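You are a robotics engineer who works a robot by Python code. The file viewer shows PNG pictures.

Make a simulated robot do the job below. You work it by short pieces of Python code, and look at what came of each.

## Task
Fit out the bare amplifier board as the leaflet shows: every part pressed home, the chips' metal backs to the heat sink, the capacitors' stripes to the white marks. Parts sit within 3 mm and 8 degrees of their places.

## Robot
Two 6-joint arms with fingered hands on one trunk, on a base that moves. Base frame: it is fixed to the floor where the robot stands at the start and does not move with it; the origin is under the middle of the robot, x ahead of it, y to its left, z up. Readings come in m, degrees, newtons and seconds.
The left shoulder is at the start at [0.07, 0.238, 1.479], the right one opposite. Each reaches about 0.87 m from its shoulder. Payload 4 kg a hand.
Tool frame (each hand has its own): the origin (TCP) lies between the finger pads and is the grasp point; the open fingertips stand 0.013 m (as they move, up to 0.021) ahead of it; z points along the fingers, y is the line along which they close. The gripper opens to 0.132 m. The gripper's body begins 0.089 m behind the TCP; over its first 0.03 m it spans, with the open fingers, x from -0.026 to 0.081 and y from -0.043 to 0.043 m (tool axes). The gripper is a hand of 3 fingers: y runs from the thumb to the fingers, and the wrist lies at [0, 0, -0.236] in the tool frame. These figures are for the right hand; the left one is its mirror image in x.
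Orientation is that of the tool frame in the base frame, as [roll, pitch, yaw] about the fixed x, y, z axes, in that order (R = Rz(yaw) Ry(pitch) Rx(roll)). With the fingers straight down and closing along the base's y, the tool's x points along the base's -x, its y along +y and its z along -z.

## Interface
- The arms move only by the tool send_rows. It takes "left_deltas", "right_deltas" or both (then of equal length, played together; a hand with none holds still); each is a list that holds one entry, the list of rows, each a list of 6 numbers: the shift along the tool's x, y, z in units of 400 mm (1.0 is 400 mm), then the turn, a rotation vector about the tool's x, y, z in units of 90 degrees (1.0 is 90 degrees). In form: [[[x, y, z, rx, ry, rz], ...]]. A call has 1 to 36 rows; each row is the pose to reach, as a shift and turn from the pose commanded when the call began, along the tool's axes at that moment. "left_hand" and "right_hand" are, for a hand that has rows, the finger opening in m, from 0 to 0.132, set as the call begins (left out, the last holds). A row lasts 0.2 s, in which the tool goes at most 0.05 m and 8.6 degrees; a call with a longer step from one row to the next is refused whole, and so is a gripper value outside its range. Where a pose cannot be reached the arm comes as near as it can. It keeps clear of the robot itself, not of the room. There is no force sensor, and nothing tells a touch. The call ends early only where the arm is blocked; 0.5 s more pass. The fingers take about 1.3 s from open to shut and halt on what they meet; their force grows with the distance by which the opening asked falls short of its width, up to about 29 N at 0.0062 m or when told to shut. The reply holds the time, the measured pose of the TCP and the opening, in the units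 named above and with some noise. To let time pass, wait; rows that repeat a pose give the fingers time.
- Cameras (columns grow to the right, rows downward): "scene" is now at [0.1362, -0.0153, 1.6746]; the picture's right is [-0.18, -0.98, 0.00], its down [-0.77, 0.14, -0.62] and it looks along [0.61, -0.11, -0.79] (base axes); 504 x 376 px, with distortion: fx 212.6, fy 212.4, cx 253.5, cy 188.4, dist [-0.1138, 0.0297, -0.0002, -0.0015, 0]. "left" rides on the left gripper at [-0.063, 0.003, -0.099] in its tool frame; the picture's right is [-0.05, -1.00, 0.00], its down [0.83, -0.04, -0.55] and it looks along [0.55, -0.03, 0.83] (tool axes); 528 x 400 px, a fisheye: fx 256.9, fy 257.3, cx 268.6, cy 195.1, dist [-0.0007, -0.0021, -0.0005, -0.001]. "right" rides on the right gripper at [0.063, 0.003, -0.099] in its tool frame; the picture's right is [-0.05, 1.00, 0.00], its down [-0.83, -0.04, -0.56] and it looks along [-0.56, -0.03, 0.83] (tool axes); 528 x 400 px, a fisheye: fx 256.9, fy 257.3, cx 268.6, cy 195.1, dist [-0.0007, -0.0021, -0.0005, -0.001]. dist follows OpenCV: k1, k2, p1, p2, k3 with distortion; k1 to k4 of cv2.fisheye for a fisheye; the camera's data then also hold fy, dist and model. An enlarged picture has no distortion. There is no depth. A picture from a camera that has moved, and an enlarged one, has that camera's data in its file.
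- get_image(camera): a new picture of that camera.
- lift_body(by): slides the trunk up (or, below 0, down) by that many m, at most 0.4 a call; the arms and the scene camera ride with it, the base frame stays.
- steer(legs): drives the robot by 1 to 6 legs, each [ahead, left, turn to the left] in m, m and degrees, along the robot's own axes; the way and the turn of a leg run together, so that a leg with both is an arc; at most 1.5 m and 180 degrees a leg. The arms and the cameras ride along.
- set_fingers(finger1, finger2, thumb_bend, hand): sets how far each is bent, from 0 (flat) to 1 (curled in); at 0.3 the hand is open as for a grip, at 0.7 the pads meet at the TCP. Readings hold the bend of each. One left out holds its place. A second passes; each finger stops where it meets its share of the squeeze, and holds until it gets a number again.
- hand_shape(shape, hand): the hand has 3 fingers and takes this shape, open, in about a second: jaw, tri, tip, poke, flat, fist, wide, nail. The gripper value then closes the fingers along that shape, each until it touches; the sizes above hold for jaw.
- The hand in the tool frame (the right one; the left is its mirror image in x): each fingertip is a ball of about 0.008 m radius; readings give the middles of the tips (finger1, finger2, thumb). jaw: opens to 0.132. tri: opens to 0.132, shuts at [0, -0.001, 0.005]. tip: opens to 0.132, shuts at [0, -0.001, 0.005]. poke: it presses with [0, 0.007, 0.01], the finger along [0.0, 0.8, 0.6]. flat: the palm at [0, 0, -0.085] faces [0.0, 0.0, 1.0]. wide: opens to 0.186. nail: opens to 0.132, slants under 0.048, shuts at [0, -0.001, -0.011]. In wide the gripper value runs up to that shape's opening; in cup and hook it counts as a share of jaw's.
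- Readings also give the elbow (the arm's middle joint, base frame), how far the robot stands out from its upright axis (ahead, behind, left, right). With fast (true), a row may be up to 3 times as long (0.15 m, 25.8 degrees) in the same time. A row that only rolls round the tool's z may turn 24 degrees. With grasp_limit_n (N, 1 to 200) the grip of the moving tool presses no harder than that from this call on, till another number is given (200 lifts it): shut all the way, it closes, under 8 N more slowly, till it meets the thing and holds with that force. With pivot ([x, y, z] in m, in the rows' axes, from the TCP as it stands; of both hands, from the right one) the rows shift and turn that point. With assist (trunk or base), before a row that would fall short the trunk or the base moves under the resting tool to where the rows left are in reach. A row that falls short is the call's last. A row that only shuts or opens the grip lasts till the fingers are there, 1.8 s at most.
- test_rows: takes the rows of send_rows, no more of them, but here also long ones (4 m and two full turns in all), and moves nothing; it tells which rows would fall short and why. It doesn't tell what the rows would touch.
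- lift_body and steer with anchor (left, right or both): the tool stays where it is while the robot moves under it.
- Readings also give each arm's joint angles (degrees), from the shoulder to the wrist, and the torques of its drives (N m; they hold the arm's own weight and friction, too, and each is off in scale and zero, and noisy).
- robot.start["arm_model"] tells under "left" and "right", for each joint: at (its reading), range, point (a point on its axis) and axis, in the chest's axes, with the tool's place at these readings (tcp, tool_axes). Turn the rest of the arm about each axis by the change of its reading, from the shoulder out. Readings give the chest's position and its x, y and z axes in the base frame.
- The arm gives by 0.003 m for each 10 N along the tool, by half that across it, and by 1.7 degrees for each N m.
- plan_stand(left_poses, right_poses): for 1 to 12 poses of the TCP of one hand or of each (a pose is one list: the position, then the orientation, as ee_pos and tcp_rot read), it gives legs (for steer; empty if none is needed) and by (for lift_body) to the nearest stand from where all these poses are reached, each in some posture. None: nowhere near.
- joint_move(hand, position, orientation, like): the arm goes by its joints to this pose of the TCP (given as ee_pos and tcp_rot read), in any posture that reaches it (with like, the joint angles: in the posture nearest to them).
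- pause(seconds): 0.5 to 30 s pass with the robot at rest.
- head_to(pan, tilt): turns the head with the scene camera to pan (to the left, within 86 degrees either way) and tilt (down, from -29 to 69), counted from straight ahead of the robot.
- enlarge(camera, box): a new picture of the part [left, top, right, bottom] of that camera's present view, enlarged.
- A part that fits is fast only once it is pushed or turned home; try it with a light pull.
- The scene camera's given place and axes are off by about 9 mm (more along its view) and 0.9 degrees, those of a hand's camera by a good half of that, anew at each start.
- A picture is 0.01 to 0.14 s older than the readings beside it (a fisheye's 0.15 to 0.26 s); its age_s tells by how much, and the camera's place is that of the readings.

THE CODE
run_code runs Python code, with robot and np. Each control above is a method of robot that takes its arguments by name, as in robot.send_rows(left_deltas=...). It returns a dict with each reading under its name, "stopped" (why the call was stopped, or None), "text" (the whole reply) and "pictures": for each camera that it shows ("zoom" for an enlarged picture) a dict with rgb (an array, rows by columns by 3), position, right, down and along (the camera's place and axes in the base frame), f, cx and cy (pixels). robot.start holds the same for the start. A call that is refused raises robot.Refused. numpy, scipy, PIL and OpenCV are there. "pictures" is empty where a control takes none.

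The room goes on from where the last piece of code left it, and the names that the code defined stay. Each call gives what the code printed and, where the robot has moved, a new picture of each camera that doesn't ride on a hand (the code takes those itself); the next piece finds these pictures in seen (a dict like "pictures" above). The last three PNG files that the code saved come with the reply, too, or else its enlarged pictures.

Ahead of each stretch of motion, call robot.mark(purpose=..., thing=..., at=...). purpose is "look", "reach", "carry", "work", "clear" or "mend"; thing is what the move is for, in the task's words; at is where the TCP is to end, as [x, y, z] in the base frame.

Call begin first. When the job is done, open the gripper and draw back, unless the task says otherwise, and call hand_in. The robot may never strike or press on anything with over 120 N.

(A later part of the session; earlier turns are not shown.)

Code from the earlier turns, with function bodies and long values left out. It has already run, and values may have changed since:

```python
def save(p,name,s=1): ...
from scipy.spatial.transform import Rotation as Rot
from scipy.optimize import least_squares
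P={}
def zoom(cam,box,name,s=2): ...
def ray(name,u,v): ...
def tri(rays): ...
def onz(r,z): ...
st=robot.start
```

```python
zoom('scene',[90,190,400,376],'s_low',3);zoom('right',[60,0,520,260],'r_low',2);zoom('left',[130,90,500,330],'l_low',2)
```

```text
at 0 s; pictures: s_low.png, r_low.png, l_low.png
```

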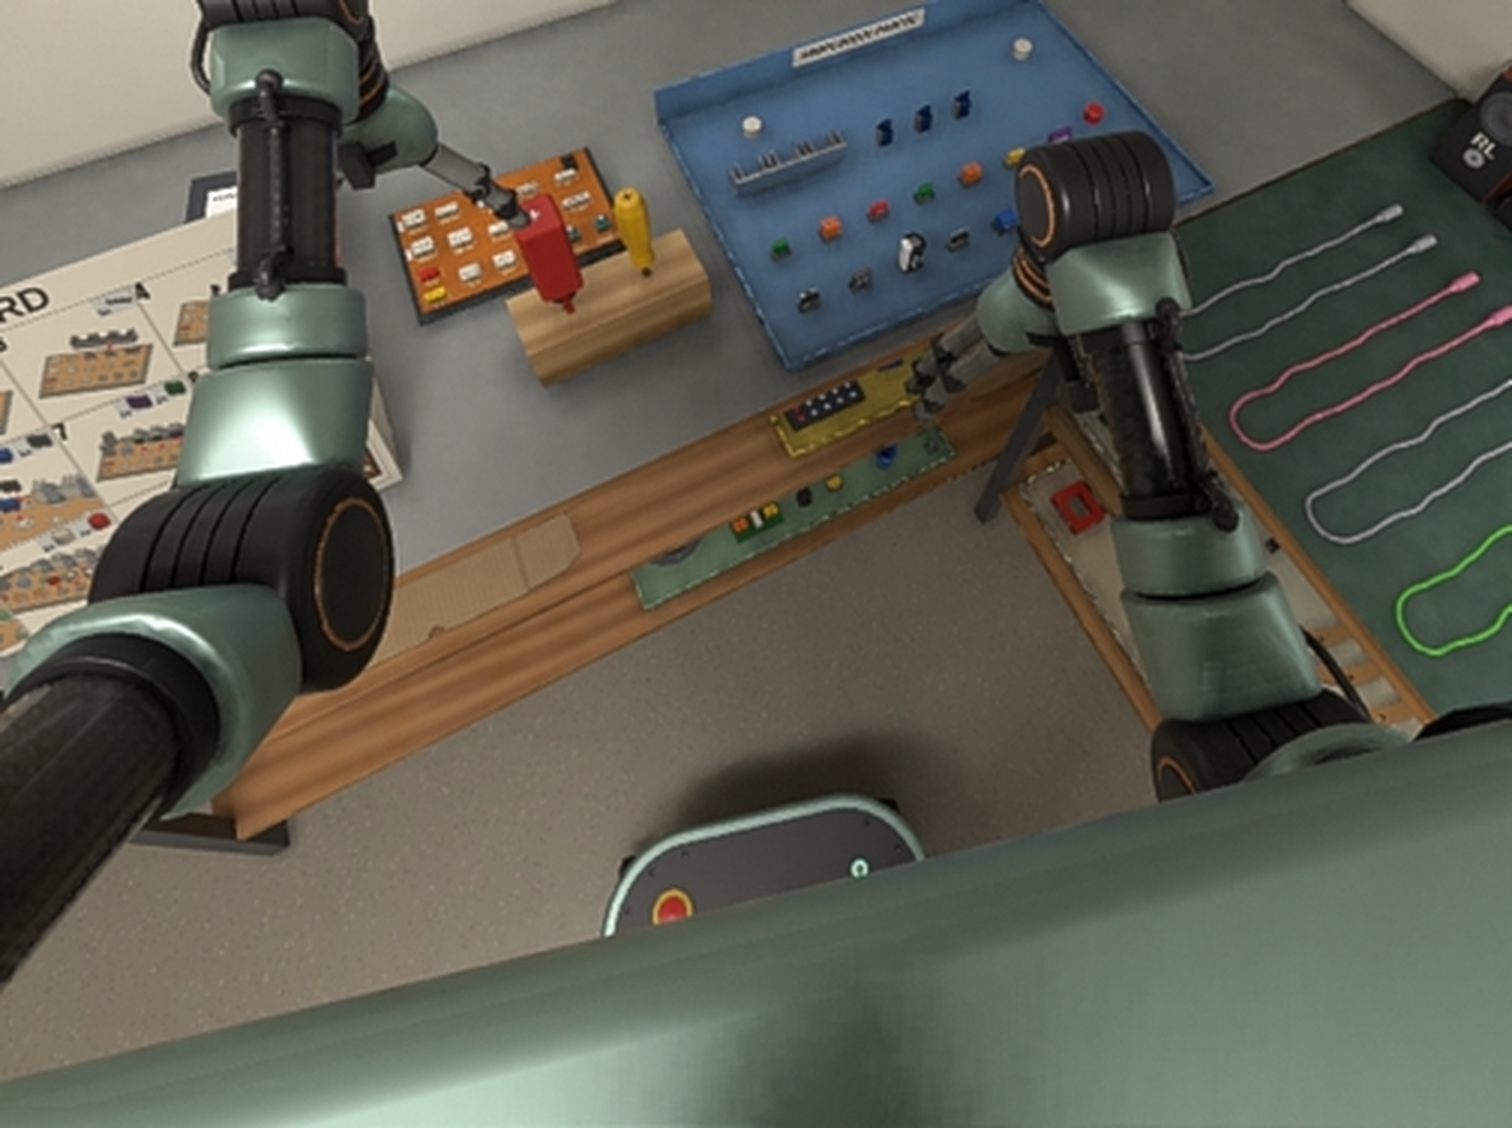

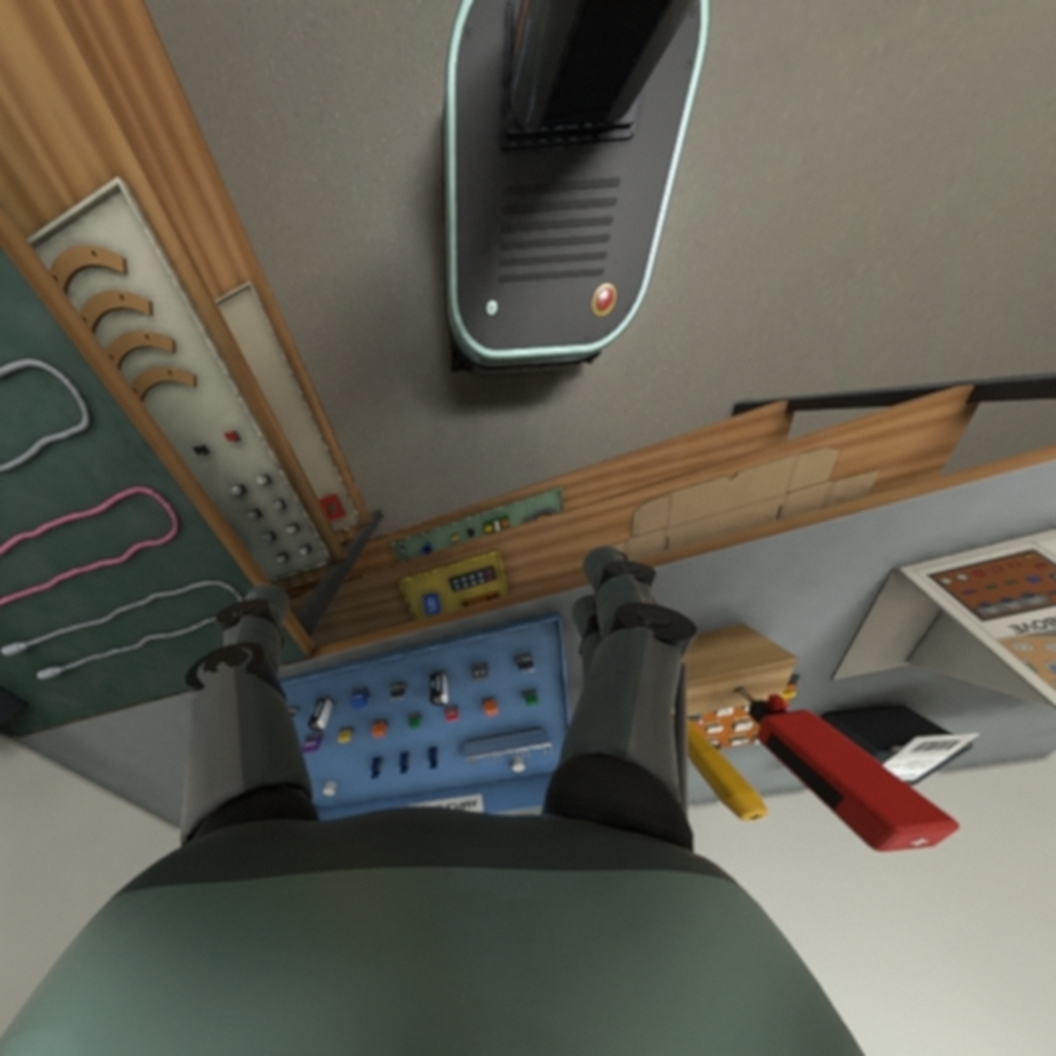

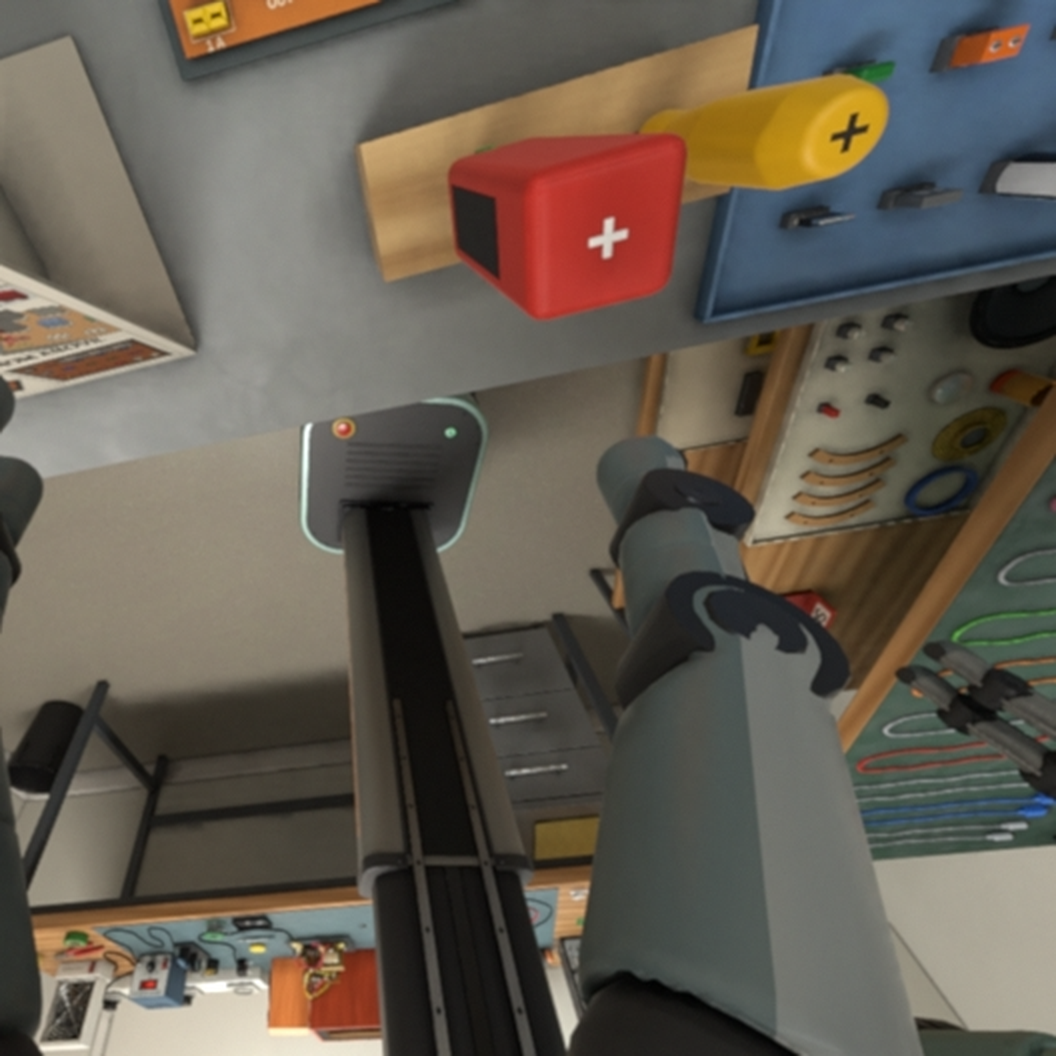

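```python
th=np.radians(17.5)
def uv(X): return np.array([X[0]*np.sin(th)-X[1]*np.cos(th),X[0]*np.cos(th)+X[1]*np.sin(th),X[2]])
for n,*obs in [('estop',('s_low',673,908),('r_low',604,298),('l_low',343,428)),('led',('s_low',860,868),('r_low',491,307),('l_low',450,432)),
 ('low shelf FL',('s_low',240,838),('r_low',783,401)),('green tray FL',('s_low',645,608),('r_low',560,491)),('yellow tray FL',('s_low',790,458),('r_low',503,552)),('leg foot R',('s_low',985,520),('r_low',378,511)),
 ('leaflet BR',('s_low',402,480),('r_low',900,568),('l_low',195,352)),('stand back',('l0',763,591),('r3',682,113)),('side tray',('r_low',120,178),('l_low',750,543)),
 ]:
    X,e=tri([ray(*a) for a in obs]);print(n,X,e,'uv',uv(X))
for n,a,z in [('leg foot R',('s_low',985,520),0),('leg foot R',('r_low',378,511),0),('legL',('s_low',287,850),0),('legL',('r_low',735,407),0),('edge',('s_low',400,572),.845),('edge',('s_low',900,345),.845),('edge',('l_low',20,478),.845),('edge',('l_low',1000,287),.845),
 ('side edge',('s_low',1430,720),.845),('side edge',('s_low',1210,440),.845),('basefront',('r_low',530,360),.25),('basefront',('s_low',770,805),.25),('back edge',('s_low',100,170),.845),('back edge',('s_low',600,5),.845)]:
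    X=onz(ray(*a),z);print(n,X,'uv',uv(X))
X,e=tri([ray('l0',228,590),ray('s_low',240,208)]);print('leaflet top right approx',X,e,uv(X))
zoom('scene',[0,0,504,200],'s_up',3); zoom('right',[440,150,528,260],'r4')
```

```text
estop [0.1656 0.1179 0.2832] [0.0176, 0.0194, 0.0152] uv [-0.0626  0.1934  0.2832]
led [ 0.1663 -0.1113  0.286 ] [0.015, 0.0175, 0.0129] uv [0.1562 0.1252 0.286 ]
low shelf FL [0.3584 0.7106 0.1337] [0.0132, 0.0132] uv [-0.5699  0.5555  0.1337]
green tray FL [0.5577 0.1394 0.1358] [0.0126, 0.0126] uv [0.0347 0.5738 0.1358]
yellow tray FL [ 0.6235 -0.1018  0.4661] [0.0113, 0.0113] uv [0.2846 0.564  0.4661]
leg foot R [ 0.567  -0.4162  0.2305] [0.0201, 0.0201] uv [0.5674 0.4156 0.2305]
leaflet BR [0.5219 0.2855 0.8223] [0.0105, 0.01, 0.0092] uv [-0.1153  0.5836  0.8223]
stand back [0.707  0.3466 0.8057] [0.0038, 0.0038] uv [-0.118   0.7785  0.8057]
side tray [ 0.0823 -0.6271  0.5255] [0.0009, 0.0009] uv [ 0.6228 -0.1101  0.5255]
leg foot R [ 0.6491 -0.461   0.    ] uv [0.6348 0.4804 0.    ]
leg foot R [ 0.6063 -0.4798  0.    ] uv [0.6399 0.4339 0.    ]
legL [ 0.3633  0.7085 -0.    ] uv [-0.5665  0.5595 -0.    ]
legL [0.3527 0.6901 0.    ] uv [-0.5521  0.5439  0.    ]
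edge [0.4381 0.277  0.845 ] uv [-0.1325  0.5011  0.845 ]
edge [ 0.5772 -0.2054  0.845 ] uv [0.3695 0.4887 0.845 ]
edge [0.3959 0.4505 0.845 ] uv [-0.3106  0.5131  0.845 ]
edge [ 0.5979 -0.2897  0.845 ] uv [0.4561 0.4831 0.845 ]
side edge [ 0.1743 -0.5345  0.845 ] uv [0.5622 0.0055 0.845 ]
side edge [ 0.425  -0.4692  0.845 ] uv [0.5753 0.2643 0.845 ]
basefront [ 0.2413 -0.0295  0.25  ] uv [0.1006 0.2212 0.25  ]
basefront [ 0.2669 -0.0077  0.25  ] uv [0.0876 0.2522 0.25  ]
back edge [0.9715 0.6583 0.845 ] uv [-0.3357  1.1245  0.845 ]
back edge [1.1636 0.0668 0.845 ] uv [0.2862 1.1298 0.845 ]
leaflet top right approx [0.6663 0.3408 1.0837] [0.0016, 0.0016] [-0.1246  0.738   1.0837]
at 0 s; pictures: s_up.png, r4.png
```

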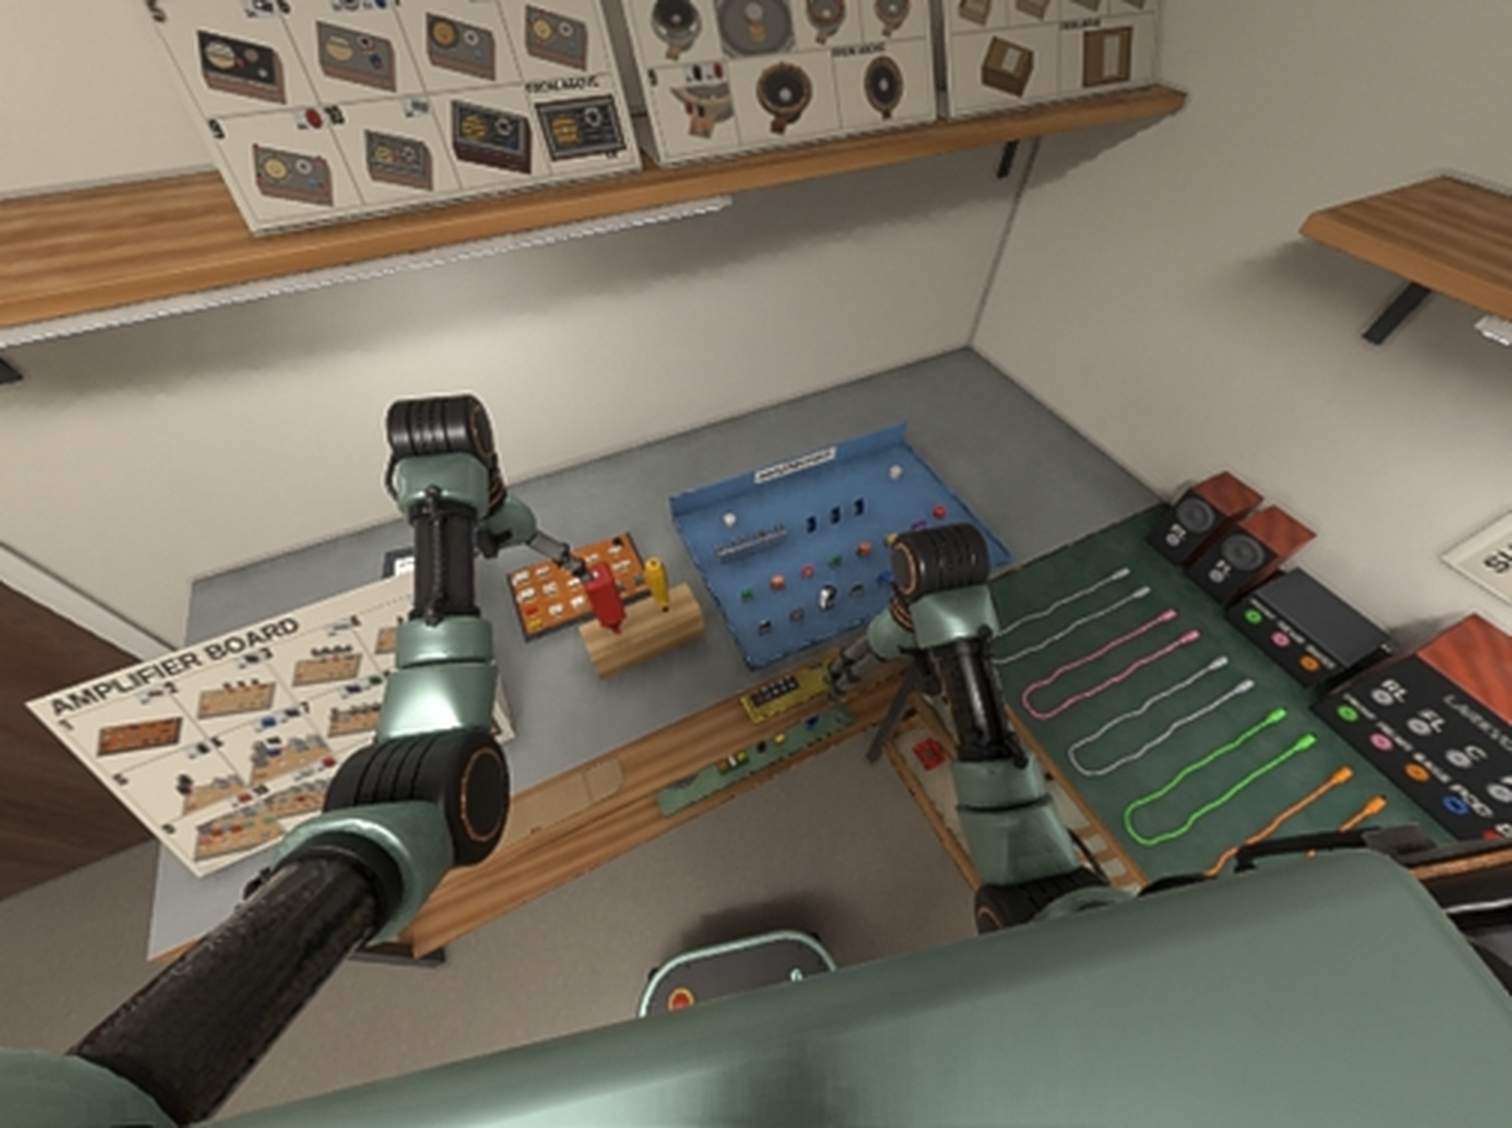

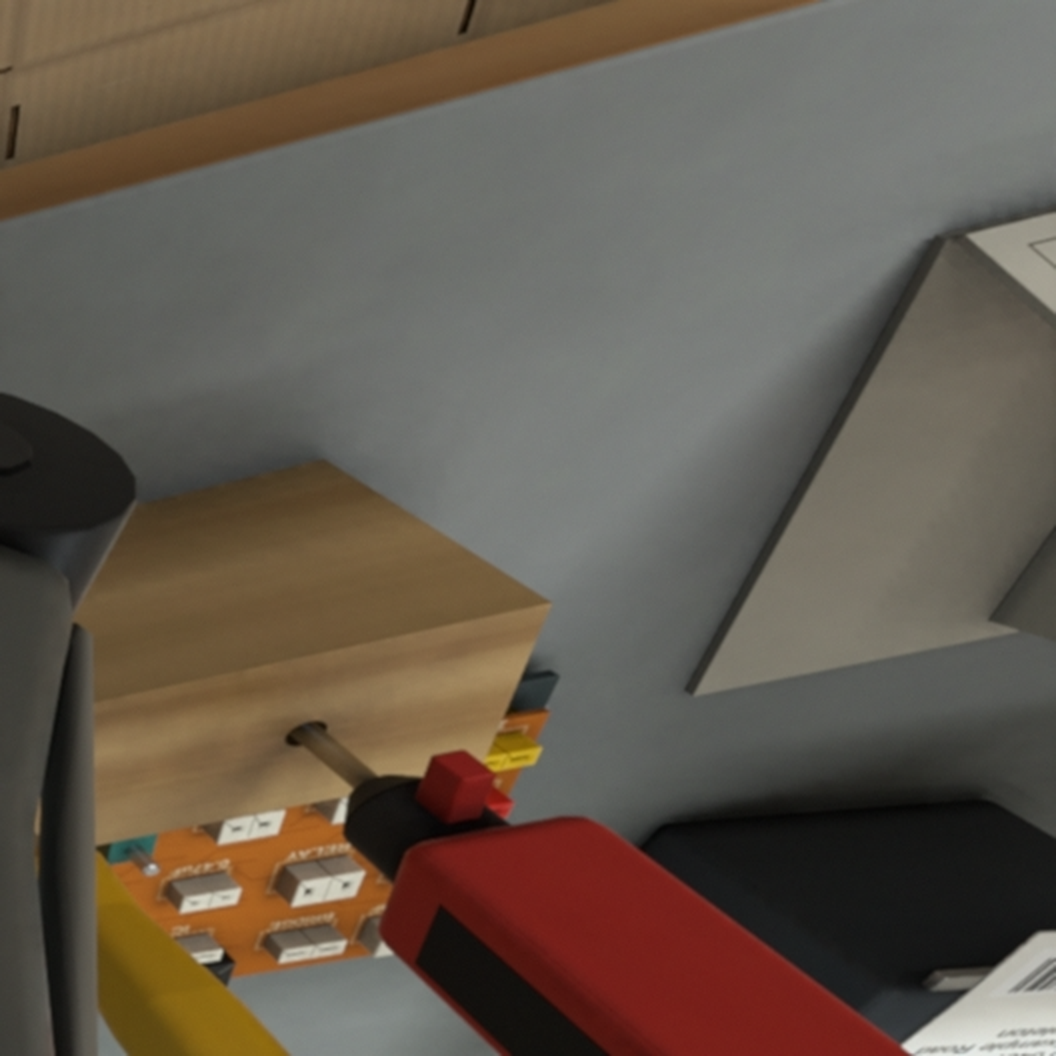

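```python
OBS0={'cap top':[('s_t1',729,561),('r2',182,438),('l1',788,760)],'orange':[('s_t1',501,509),('r2',439,497),('l1',686,626)],
'sinkL':[('s_t1',246,402),('r2',722,650),('l1',635,407)],'sinkR':[('s_t1',542,297),('r2',316,719),('l1',1020,302)],
'red top':[('s_tools',361,208),('l1',282,823),('r3',827,388)],'yel top':[('s_tools',569,168),('l1',528,716),('r3',551,346)],
'block BL':[('s_tools',297,401),('l1',30,730)],'block FL':[('s_tools',346,523),('l1',56,866),('r4',551,603)],'block BR':[('s_tools',689,241),('l1',434,606)],
'block FLb':[('s_tools',381,597),('r4',323,460)],
'treble':[('s_board',721,316),('l1',260,437)],'IC3':[('s_board',626,202),('l1',220,131)],
'board BL':[('s_board',171,306),('l0',746,173)],'board FL':[('s_board',248,569),('l0',875,612),('r4',548,711)],'yellow':[('s_board',282,521),('l0',894,573)],
'relay':[('s_board',347,368),('l0',932,371),('r4',327,887)],
'knob':[('s_t1',288,241),('r2',565,760)],'cap2':[('r1',418,555)],
'estop':[('s_low',673,908),('r_low',604,298),('l_low',343,428)],'led':[('s_low',860,868),('r_low',491,307),('l_low',450,432)],
'low shelf FL':[('s_low',240,838),('r_low',783,401)],'green tray FL':[('s_low',645,608),('r_low',560,491)],'yellow tray FL':[('s_low',790,458),('r_low',503,552)],
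'leaflet BR':[('s_low',402,480),('r_low',900,568),('l_low',195,352)],'stand back':[('l0',763,591),('r4',694,694)],'side tray':[('r_low',120,178),('l_low',750,543)],
'legR':[('s_low',985,520),('r_low',378,511)],'pink':[('s_up',1193,635),('r_low',0,600)]}
del OBS0['cap2'],OBS0['pink']
cams=['scene','left','right']
def cray(x,name,u,v):
    i=cams.index(P[name]['cam']);o,d=ray(name,u,v)
    return o+x[6*i:6*i+3],Rot.from_rotvec(x[6*i+3:6*i+6]).apply(d)
def res(x):
    out=[]
    for n,obs in OBS0.items():
        rs=[cray(x,*a) for a in obs];X,_=tri(rs)
        for (o,d),a in zip(rs,obs):
            w=X-o;out+=list(np.cross(w/np.linalg.norm(w),d)*P[a[0]]['f']*P[a[0]]['s']/2.5)
    sg=np.r_[[.006]*3,[.011]*3,[.003]*3,[.006]*3,[.003]*3,[.006]*3]
    return np.r_[out,x/sg]
sol=least_squares(res,np.zeros(18),loss='soft_l1');x0=sol.x
print(x0.reshape(3,6)*[1000,1000,1000,57.3,57.3,57.3],sol.cost)
for n,obs in OBS0.items():
    X,e=tri([cray(x0,*a) for a in obs]);print(n,X,e,uv(X))
def onv(r,v):
    o,d=r; n=np.array([np.cos(th),np.sin(th),0]); return o+d*(v-o@n)/(d@n)
for a in [('s_up',0,200),('s_up',215,172),('s_up',1003,178)]: print('shelf back',uv(onv(cray(x0,*a),1.13)))
for z in (1.3,1.35,1.4):print([uv(onz(cray(x0,*a),z)) for a in [('s_up',256,245),('s_up',1185,95),('s_up',730,205)]])
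for a in [('s_low',400,572),('s_low',900,345),('l_low',20,478),('l_low',1000,287),('s_low',1430,720),('s_low',1210,440),('s_low',100,170),('s_low',600,5)]: print(uv(onz(cray(x0,*a),.83)))
```

```text
[[ -4.7754  -1.7965   9.      -0.0601   0.9669  -0.671 ]
 [ -0.2139  -1.4475 -14.1247  -0.0536  -0.3538  -0.0836]
 [  1.2419   2.1248   2.0392   0.2972  -0.0542   0.2724]] 10.90121045048703
cap top [ 0.6658 -0.2578  0.8636] [0.0003, 0.0005, 0.0006] [0.4461 0.5575 0.8636]
orange [ 0.7229 -0.178   0.8414] [0.0005, 0.0002, 0.0003] [0.3872 0.636  0.8414]
sinkL [ 0.7879 -0.082   0.8557] [0.0001, 0.0001, 0.0001] [0.3152 0.7267 0.8557]
sinkR [ 0.8221 -0.2174  0.855 ] [0.0002, 0.0003, 0.0002] [0.4545 0.7186 0.855 ]
red top [0.6395 0.1088 1.0404] [0.0003, 0.0003, 0.0003] [0.0885 0.6426 1.0404]
yel top [0.6684 0.0304 1.0098] [0.0003, 0.0002, 0.0001] [0.172  0.6466 1.0098]
block BL [0.659  0.1703 0.8844] [0.0005, 0.0005] [0.0358 0.6797 0.8844]
block FL [0.5933 0.1497 0.8838] [0.0003, 0.0001, 0.0002] [0.0356 0.6109 0.8838]
block BR [ 0.7158 -0.0126  0.8815] [0.0001, 0.0001] [0.2273 0.6789 0.8815]
block FLb [0.5931 0.1495 0.8139] [0.0003, 0.0003] [0.0358 0.6106 0.8139]
treble [0.7744 0.074  0.8463] [0.0002, 0.0002] [0.1623 0.7608 0.8463]
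IC3 [0.8524 0.112  0.8364] [0.0, 0.0] [0.1495 0.8466 0.8364]
board BL [0.8334 0.3059 0.8338] [0.0, 0.0] [-0.0412  0.8868  0.8338]
board FL [0.6959 0.2683 0.8307] [0.0004, 0.0005, 0.0006] [-0.0467  0.7443  0.8307]
yellow [0.7118 0.2544 0.8374] [0.0002, 0.0002] [-0.0285  0.7554  0.8374]
relay [0.7832 0.2303 0.8383] [0.0005, 0.0003, 0.0002] [0.0159 0.8162 0.8383]
knob [ 0.8952 -0.117   0.8323] [0.0001, 0.0001] [0.3807 0.8186 0.8323]
estop [0.1525 0.1237 0.2487] [0.0039, 0.004, 0.0034] [-0.0721  0.1826  0.2487]
led [ 0.1503 -0.113   0.2413] [0.0014, 0.0023, 0.0024] [0.153  0.1093 0.2413]
low shelf FL [0.3458 0.7059 0.1461] [0.0018, 0.0018] [-0.5692  0.5421  0.1461]
green tray FL [0.5391 0.1341 0.1583] [0.0033, 0.0033] [0.0343 0.5545 0.1583]
yellow tray FL [ 0.5947 -0.1066  0.5099] [0.0021, 0.0021] [0.2805 0.5351 0.5099]
leaflet BR [0.5195 0.284  0.8194] [0.0002, 0.0003, 0.0003] [-0.1146  0.5809  0.8194]
stand back [0.7029 0.336  0.8191] [0.0, 0.0] [-0.1091  0.7714  0.8191]
side tray [ 0.0742 -0.6414  0.4971] [0.0023, 0.0023] [ 0.6341 -0.1221  0.4971]
legR [ 0.6089 -0.4693  0.006 ] [0.0005, 0.0005] [0.6307 0.4396 0.006 ]
shelf back [-0.3382  1.13    1.4264]
shelf back [-0.1367  1.13    1.4225]
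shelf back [1.2281 1.13   1.2045]
[array([-0.1669,  1.2493,  1.3   ]), array([1.725 , 1.1106, 1.3   ]), array([0.5149, 1.0509, 1.3   ])]
[array([-0.1379,  1.1021,  1.35  ]), array([1.5075, 0.9815, 1.35  ]), array([0.4551, 0.9296, 1.35  ])]
[array([-0.1089,  0.955 ,  1.4   ]), array([1.2899, 0.8524, 1.4   ]), array([0.3953, 0.8083, 1.4   ])]
[-0.1355  0.4927  0.83  ]
[0.3769 0.4733 0.83  ]
[-0.3077  0.5154  0.83  ]
[0.4593 0.4833 0.83  ]
[ 0.5721 -0.0232  0.83  ]
[0.586  0.2423 0.83  ]
[-0.3314  1.121   0.83  ]
[0.2966 1.116  0.83  ]
at 0 s; pictures: none, as the robot has not moved
```

```python
th=np.radians(15.0)
def xy(U): return np.array([U[0]*np.sin(th)+U[1]*np.cos(th),-U[0]*np.cos(th)+U[1]*np.sin(th),U[2]])
parts0={'chipA':('r2',608,302,.845),'bridge':('r2',390,344,.843),'capA':('r2',182,438,.864),'chipB':('r1',823,422,.845),'relay':('r1',633,445,.843),'capB':('r1',418,555,.864),'chipC':('r1',310,465,.825),
'greenA':('r2',632,450,.84),'orangeA':('r2',439,497,.841),'fuse3':('r2',251,528,.84),'greenB':('r1',909,558,.84),'orangeB':('r1',730,598,.841),'fuse1':('r1',562,628,.84),'tone':('s_t2',697,141,.845),'knobR':('s_t2',790,86,.832),
'clipA':('r2',160,764,.858),'clipB':('r1',853,790,.858),'clipC':('r1',712,816,.858),'knobA':('r2',565,760,.832),'knobB':('r1',486,883,.832),'sink':('r2',520,685,.855)}
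PU={k:uv(onz(cray(x0,*v[:3]),v[3])) for k,v in parts0.items()}
socks0={'C1':('l0',806,230),'BR':('l0',891,214),'IC1':('l0',1002,210),'IC2':('l1',101,176),'IC3':('l1',220,131),'C2':('l0',847,381),'RL':('l0',932,371),'F1':('l0',1021,362),'F2':('l1',105,346),'TONE':('l1',217,305),
'A3':('l0',875,496),'A1':('l0',894,573),'O1':('l0',957,520),'O2':('l0',1027,497),'VOL':('l1',100,487),'BASS':('l1',178,463),'TREB':('l1',260,437),'H1':('l0',968,149),'H2':('l1',250,37)}
SU={k:uv(onz(cray(x0,*v),.846 if k in('VOL','BASS','TREB') else .837)) for k,v in socks0.items()}
for k,v in {**PU,**SU}.items():print(k,v)
AM=robot.start['arm_model']
def fk(hand,q):
    m=AM[hand];R=np.eye(3);t=np.zeros(3);pts=[]
    for i in range(7):
        a=np.array(m['axis'][i]);p=np.array(m['point'][i]);pts.append(R@p+t)
        if np.linalg.norm(a)<.5: continue
        Ri=Rot.from_rotvec(a/np.linalg.norm(a)*np.radians(q[i]-m['at'][i])).as_matrix()
        t=t+R@(p-Ri@p);R=R@Ri
    return R@np.array(m['tcp'])+t,R@np.array(m['tool_axes']).T,pts
def ik(hand,p,R,q0):
    idx=[0,1,3,4,5,6];rg=np.array(AM[hand]['range'])[idx]
    def f(z):
        q=np.zeros(7);q[idx]=z;a,B,_=fk(hand,q)
        return np.r_[(a-p)*1000,Rot.from_matrix(B@R.T).as_rotvec()*200]
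    lo=rg[:,0].copy();hi=rg[:,1].copy();lo[5]=-400;hi[5]=400
    s=least_squares(f,np.clip(np.array(q0,float)[idx],lo+.1,hi-.1),bounds=(lo,hi),max_nfev=40)
    q=np.zeros(7);q[idx]=s.x;return q,np.linalg.norm(s.fun)
def Rdown(yaw):
    # tool z down, tool y at heading yaw (deg)
    c,s=np.cos(np.radians(yaw)),np.sin(np.radians(yaw));y=np.array([c,s,0]);z=np.array([0,0,-1.]);return np.c_[np.cross(y,z),y,z]
print(Rdown(90), fk('right',AM['right']['at'])[:2])
```

```text
chipA [0.2966 0.5795 0.845 ]
bridge [0.3588 0.5788 0.843 ]
capA [0.421  0.5752 0.864 ]
chipB [0.4822 0.5761 0.845 ]
relay [0.5404 0.5701 0.843 ]
capB [0.6059 0.573  0.864 ]
chipC [0.6551 0.5651 0.825 ]
greenA [0.2975 0.6503 0.84  ]
orangeA [0.3591 0.6524 0.841 ]
fuse3 [0.4206 0.6499 0.84  ]
greenB [0.4826 0.6494 0.84  ]
orangeB [0.5448 0.6495 0.841 ]
fuse1 [0.6055 0.6484 0.84  ]
tone [0.6715 0.6519 0.845 ]
knobR [0.7408 0.6694 0.832 ]
clipA [0.4821 0.7436 0.858 ]
clipB [0.5362 0.7421 0.858 ]
clipC [0.5901 0.7425 0.858 ]
knobA [0.3446 0.8349 0.832 ]
knobB [0.7246 0.8054 0.832 ]
sink [0.3511 0.7402 0.855 ]
C1 [-0.061   0.8647  0.837 ]
BR [-0.0242  0.8608  0.837 ]
IC1 [0.0219 0.8518 0.837 ]
IC2 [0.067  0.8522 0.837 ]
IC3 [0.1123 0.8521 0.837 ]
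C2 [-0.0602  0.8225  0.837 ]
RL [-0.0199  0.8169  0.837 ]
F1 [0.0217 0.8107 0.837 ]
F2 [0.0647 0.8109 0.837 ]
TONE [0.1123 0.8116 0.837 ]
A3 [-0.0611  0.7838  0.837 ]
A1 [-0.0617  0.7535  0.837 ]
O1 [-0.0219  0.7663  0.837 ]
O2 [0.016  0.7668 0.837 ]
VOL [0.0567 0.7672 0.846 ]
BASS [0.0927 0.7672 0.846 ]
TREB [0.1292 0.7674 0.846 ]
H1 [0.0115 0.8684 0.837 ]
H2 [0.1223 0.8685 0.837 ]
[[-1.  0.  0.]
 [ 0.  1.  0.]
 [ 0.  0. -1.]] (array([ 0.415 , -0.2512, -0.449 ]), array([[-1.    ,  0.    ,  0.0042],
       [ 0.    ,  1.    , -0.0003],
       [-0.0042, -0.0003, -1.    ]]))
at 0 s; pictures: none, as the robot has not moved
```

```python
SH=np.array([0.0662,-0.2373,0.0007])
q4s=np.linspace(2,144,143);Wv=np.array([fk('right',[0,0,0,a,0,0,0])[2][5]-SH for a in q4s]);Ev=fk('right',[0,0,0,0,0,0,0])[2][3]-SH
print(Wv[[0,20,40,90]],Ev, fk('right',[0,0,0,90,0,0,0])[:2])
Dv=np.linalg.norm(Wv,axis=1)
def quick(U,base,cz):
    # base (u,v,yaw rel. to table) ; returns q1,q2,q4,q6 approx, elbow z
    a=np.radians(base[2]);f=np.array([-np.sin(a),np.cos(a)]);l=np.array([-np.cos(a),-np.sin(a)])
    d=np.array(U[:2])-base[:2];W=np.array([d@f,d@l,U[2]+.236-cz])-SH
    D=np.linalg.norm(W)
    if D>Dv.max():return None
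    q4=np.interp(-D,-Dv,q4s);wx=np.interp(q4,q4s,Wv[:,0]);wz=np.interp(q4,q4s,Wv[:,2])
    s=W[1]/wz
    if abs(s)>1:return None
    q2=np.arcsin(s);wz2=wz*np.cos(q2)
    q1=np.arctan2(W[0],-W[2])-np.arctan2(wx,-wz2)
    E=Rot.from_rotvec([0,-q1,0]).apply(Rot.from_rotvec([-q2,0,0]).apply(Ev));F=W-E;F/=np.linalg.norm(F)
    return np.array([np.degrees(q1),np.degrees(q2),q4,np.degrees(np.arccos(-F[2])),E[2]+cz,np.degrees(np.arctan2(F[1],F[0]))+base[2]])
def marg(U,base,cz):
    m=99
    for dz in(0,.07):
        q=quick([U[0],U[1],.85+dz],base,cz)
        if q is None:return -99
        m=min(m,q[1]+23,(q[2]-20)/2,(110-q[3]),(80-q[1])/2)
    return m
best=[]
for ub in np.arange(-.1,.3,.02):
  for vb in (.2,.24,.27):
    for yb in range(-20,45,5):
      for cz in np.arange(1.15,1.5,.04):
        b=np.array([ub,vb,yb])
        ms=min(marg(SU[k],b,cz) for k in('C1','A1','H2'))
        if ms<1:continue
        ok=[k for k in PU if marg(PU[k],b,cz)>1]
        best.append((len(ok),round(ms,1),round(ub,2),vb,yb,round(cz,2),[k for k in PU if k not in ok]))
best.sort(reverse=True)
for b in best[:15]:print(b)
```

```text
[[ 0.0127 -0.0002 -0.6369]
 [ 0.122  -0.0002 -0.624 ]
 [ 0.2203 -0.0002 -0.5745]
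 [ 0.3472 -0.0001 -0.3386]] [ 0.0307 -0.0001 -0.3205] (array([ 0.6489, -0.2375, -0.3483]), array([[-0.    , -0.0026,  1.    ],
       [ 1.    ,  0.0002,  0.    ],
       [-0.0002,  1.    ,  0.0026]]))
(8, np.float64(4.3), np.float64(-0.1), 0.27, 15, np.float64(1.47), ['bridge', 'capA', 'chipB', 'relay', 'capB', 'chipC', 'fuse1', 'tone', 'knobR', 'clipA', 'clipB', 'clipC', 'knobB'])
(8, np.float64(3.1), np.float64(-0.04), 0.27, 20, np.float64(1.47), ['bridge', 'capA', 'chipB', 'relay', 'capB', 'chipC', 'fuse3', 'greenB', 'orangeB', 'tone', 'knobR', 'clipC', 'knobB'])
(8, np.float64(1.3), np.float64(0.0), 0.24, 30, np.float64(1.47), ['bridge', 'capA', 'chipB', 'relay', 'capB', 'orangeA', 'fuse3', 'greenB', 'orangeB', 'tone', 'knobR', 'clipC', 'knobB'])
(7, np.float64(8.0), np.float64(-0.02), 0.27, 25, np.float64(1.47), ['bridge', 'capA', 'chipB', 'relay', 'capB', 'chipC', 'orangeA', 'fuse3', 'greenB', 'orangeB', 'tone', 'knobR', 'clipC', 'knobB'])
(7, np.float64(6.8), np.float64(-0.06), 0.27, 20, np.float64(1.47), ['bridge', 'capA', 'chipB', 'relay', 'chipC', 'orangeA', 'fuse3', 'greenB', 'fuse1', 'tone', 'knobR', 'clipB', 'clipC', 'knobB'])
(7, np.float64(4.4), np.float64(0.04), 0.27, 30, np.float64(1.47), ['bridge', 'capA', 'chipB', 'relay', 'capB', 'orangeA', 'fuse3', 'greenB', 'orangeB', 'fuse1', 'knobR', 'clipA', 'clipB', 'knobB'])
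(7, np.float64(4.3), np.float64(0.0), 0.27, 25, np.float64(1.47), ['bridge', 'capA', 'chipB', 'relay', 'capB', 'orangeA', 'fuse3', 'greenB', 'orangeB', 'fuse1', 'tone', 'knobR', 'clipC', 'knobB'])
(7, np.float64(3.5), np.float64(0.08), 0.27, 35, np.float64(1.47), ['capA', 'chipB', 'relay', 'capB', 'orangeA', 'fuse3', 'greenB', 'orangeB', 'fuse1', 'knobR', 'clipA', 'clipB', 'clipC', 'knobB'])
(7, np.float64(1.9), np.float64(-0.08), 0.27, 10, np.float64(1.43), ['bridge', 'capA', 'chipB', 'relay', 'capB', 'chipC', 'fuse3', 'greenB', 'fuse1', 'tone', 'knobR', 'clipB', 'clipC', 'knobB'])
(7, np.float64(1.3), np.float64(0.12), 0.27, 40, np.float64(1.47), ['capA', 'chipB', 'relay', 'capB', 'orangeA', 'fuse3', 'greenB', 'orangeB', 'fuse1', 'knobR', 'clipA', 'clipB', 'clipC', 'knobB'])
(6, np.float64(15.7), np.float64(0.04), 0.27, 40, np.float64(1.47), ['bridge', 'capA', 'chipB', 'relay', 'greenA', 'orangeA', 'fuse3', 'greenB', 'orangeB', 'tone', 'knobR', 'clipA', 'clipB', 'knobB', 'sink'])
(6, np.float64(13.7), np.float64(0.02), 0.27, 35, np.float64(1.47), ['bridge', 'capA', 'chipB', 'relay', 'greenA', 'orangeA', 'fuse3', 'greenB', 'orangeB', 'tone', 'knobR', 'clipA', 'clipB', 'knobB', 'sink'])
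(6, np.float64(13.4), np.float64(0.06), 0.27, 40, np.float64(1.47), ['bridge', 'capA', 'chipB', 'relay', 'greenA', 'orangeA', 'fuse3', 'greenB', 'orangeB', 'knobR', 'clipA', 'clipB', 'clipC', 'knobB', 'sink'])
(6, np.float64(11.2), np.float64(0.0), 0.27, 30, np.float64(1.47), ['bridge', 'capA', 'chipB', 'relay', 'capB', 'orangeA', 'fuse3', 'greenB', 'orangeB', 'tone', 'knobR', 'clipA', 'clipB', 'clipC', 'knobB'])
(6, np.float64(10.7), np.float64(0.08), 0.27, 40, np.float64(1.47), ['bridge', 'capA', 'chipB', 'relay', 'orangeA', 'fuse3', 'greenB', 'orangeB', 'fuse1', 'knobR', 'clipA', 'clipB', 'clipC', 'knobB', 'sink'])
at 0 s; pictures: none, as the robot has not moved
```

```python
for b,cz in [([.06,.27,15],1.35),([.1,.27,25],1.35),([.15,.27,30],1.35)]:
    print(b,cz)
    for k in ['C1','A1','H2','chipA','chipC','sink','clipC','knobB','knobR','tone']:
        U={**PU,**SU}[k];print('  ',k,quick([U[0],U[1],.86],np.array(b),cz))
```

```text
[0.06, 0.27, 15] 1.35
   C1 [ 48.5782 -19.2636  30.5299  75.8328   1.1729  32.9427]
   A1 [ 19.8346 -30.7348  71.2656  88.9241   1.1013  27.0188]
   H2 [28.3732 -2.7712 69.1016 92.233   1.083  16.243 ]
   chipA [-34.6848  32.5535 131.6146  87.2636   1.1104  33.6366]
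   chipC None
   sink [ -7.5523  38.0765 104.6992  89.8845   1.0959  20.8158]
   clipC [-22.6577  70.888   76.9226  62.5445   1.2414  -4.5738]
   knobB None
   knobR [-32.5994  75.3052  51.0816  57.6168   1.265  -37.963 ]
   tone None
[0.1, 0.27, 25] 1.35
   C1 [ 42.2618 -13.4349  43.9863  81.8987   1.14    35.5712]
   A1 [ 19.6445 -24.8286  75.5497  91.6163   1.0864  33.1668]
   H2 [22.6328  4.9359 77.6769 95.0986  1.0671 23.5244]
   chipA [-44.4464  38.5745 135.6805  80.1245   1.1497  49.2414]
   chipC None
   sink [-23.6187  55.1386 111.7873  76.3802   1.1699  38.9019]
   clipC None
   knobB [ -1.6167  65.7341  29.7819  67.3049   1.2176 -39.0165]
   knobR None
   tone None
[0.15, 0.27, 30] 1.35
   C1 [ 46.474  -11.9991  36.9301  78.8873   1.1564  40.4099]
   A1 [ 23.5452 -23.234   70.4787  90.5484   1.0923  39.5401]
   H2 [22.4824  5.2407 77.8667 95.145   1.0669 28.4487]
   chipA [-42.6955  23.963  137.0157  86.6269   1.1139  45.7372]
   chipC None
   sink [-26.2028  54.5701 115.4625  76.401    1.1698  46.834 ]
   clipC None
   knobB [-48.785   80.8648  52.7166  51.3077   1.2934 -28.7979]
   knobR None
   tone None
at 0 s; pictures: none, as the robot has not moved
```

```python
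rs=[robot.get_image(camera='right') for i in range(6)]
print(rs[0].keys()); print(rs[0]['text'])
print(np.array([np.r_[r['pictures']['right']['position'],r['pictures']['right']['along'],r['pictures']['right']['right']] for r in rs]))
for a in [(530,362),(490,360),(462,345),(448,300),(447,150),(590,355),(630,330),(650,280),(690,100)]: print(a,onz(cray(x0,'r_low',*a),.25))
for a in [(453,370),(598,357),(530,368)]: print(a,onz(cray(x0,'r_low',*a),.1),onz(cray(x0,'r_low',*a),.2))
for n,obs in {'printer bottom':[('l0',640,388),('r4',650,835)],'printer cutter':[('l0',514,322),('r4',930,975)],'leaflet TR':[('l0',228,590),('s_up',415,570)],'red c':[('s_tools',322,262),('l1',215,905)]}.items():
    X,e=tri([cray(x0,*a) for a in obs]);print(n,X,e,uv(X))
print('side shelf',uv(onz(cray(x0,'s_up',1303,228),1.42)))
zoom('right',[40,130,200,290],'rf1');zoom('right',[340,110,500,270],'rf2')
```

```text
dict_keys(['stopped', 'text', 'taken', 'pictures'])
taken
[[ 0.3581 -0.2495  1.1261  0.5534 -0.0285 -0.8324  0.0514  0.9987 -0.    ]
 [ 0.3581 -0.2495  1.1261  0.5534 -0.0285 -0.8324  0.0514  0.9987 -0.    ]
 [ 0.3581 -0.2495  1.1261  0.5534 -0.0285 -0.8324  0.0514  0.9987 -0.    ]
 [ 0.3581 -0.2495  1.1261  0.5534 -0.0285 -0.8324  0.0514  0.9987 -0.    ]
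 [ 0.3581 -0.2495  1.1261  0.5534 -0.0285 -0.8324  0.0514  0.9987 -0.    ]
 [ 0.3581 -0.2495  1.1261  0.5534 -0.0285 -0.8324  0.0514  0.9987 -0.    ]]
(530, 362) [ 0.2453 -0.0221  0.25  ]
(490, 360) [ 0.2377 -0.1139  0.25  ]
(462, 345) [ 0.2095 -0.1779  0.25  ]
(448, 300) [ 0.1386 -0.2074  0.25  ]
(447, 150) [-0.0431 -0.2049  0.25  ]
(590, 355) [0.2395 0.1125 0.25  ]
(630, 330) [0.2022 0.1901 0.25  ]
(650, 280) [0.129  0.2072 0.25  ]
(690, 100) [-0.0732  0.2003  0.25  ]
(453, 370) [ 0.2327 -0.1902  0.1   ] [ 0.245  -0.1958  0.2   ]
(598, 357) [0.2241 0.1963 0.1   ] [0.2372 0.1532 0.2   ]
(530, 368) [0.2382 0.018  0.1   ] [ 0.25   -0.0078  0.2   ]
printer bottom [0.7807 0.3768 0.8195] [0.0039, 0.0039] [-0.1619  0.8516  0.8195]
printer cutter [0.7696 0.3846 0.8895] [0.001, 0.001] [-0.1723  0.8429  0.8895]
leaflet TR [0.6677 0.3401 1.07  ] [0.0028, 0.0028] [-0.1557  0.733   1.07  ]
red c [0.6166 0.1224 1.0414] [0.0013, 0.0013] [0.0414 0.6272 1.0414]
side shelf [0.8685 0.4574 1.42  ]
at 0 s; pictures: rf1.png, rf2.png
```

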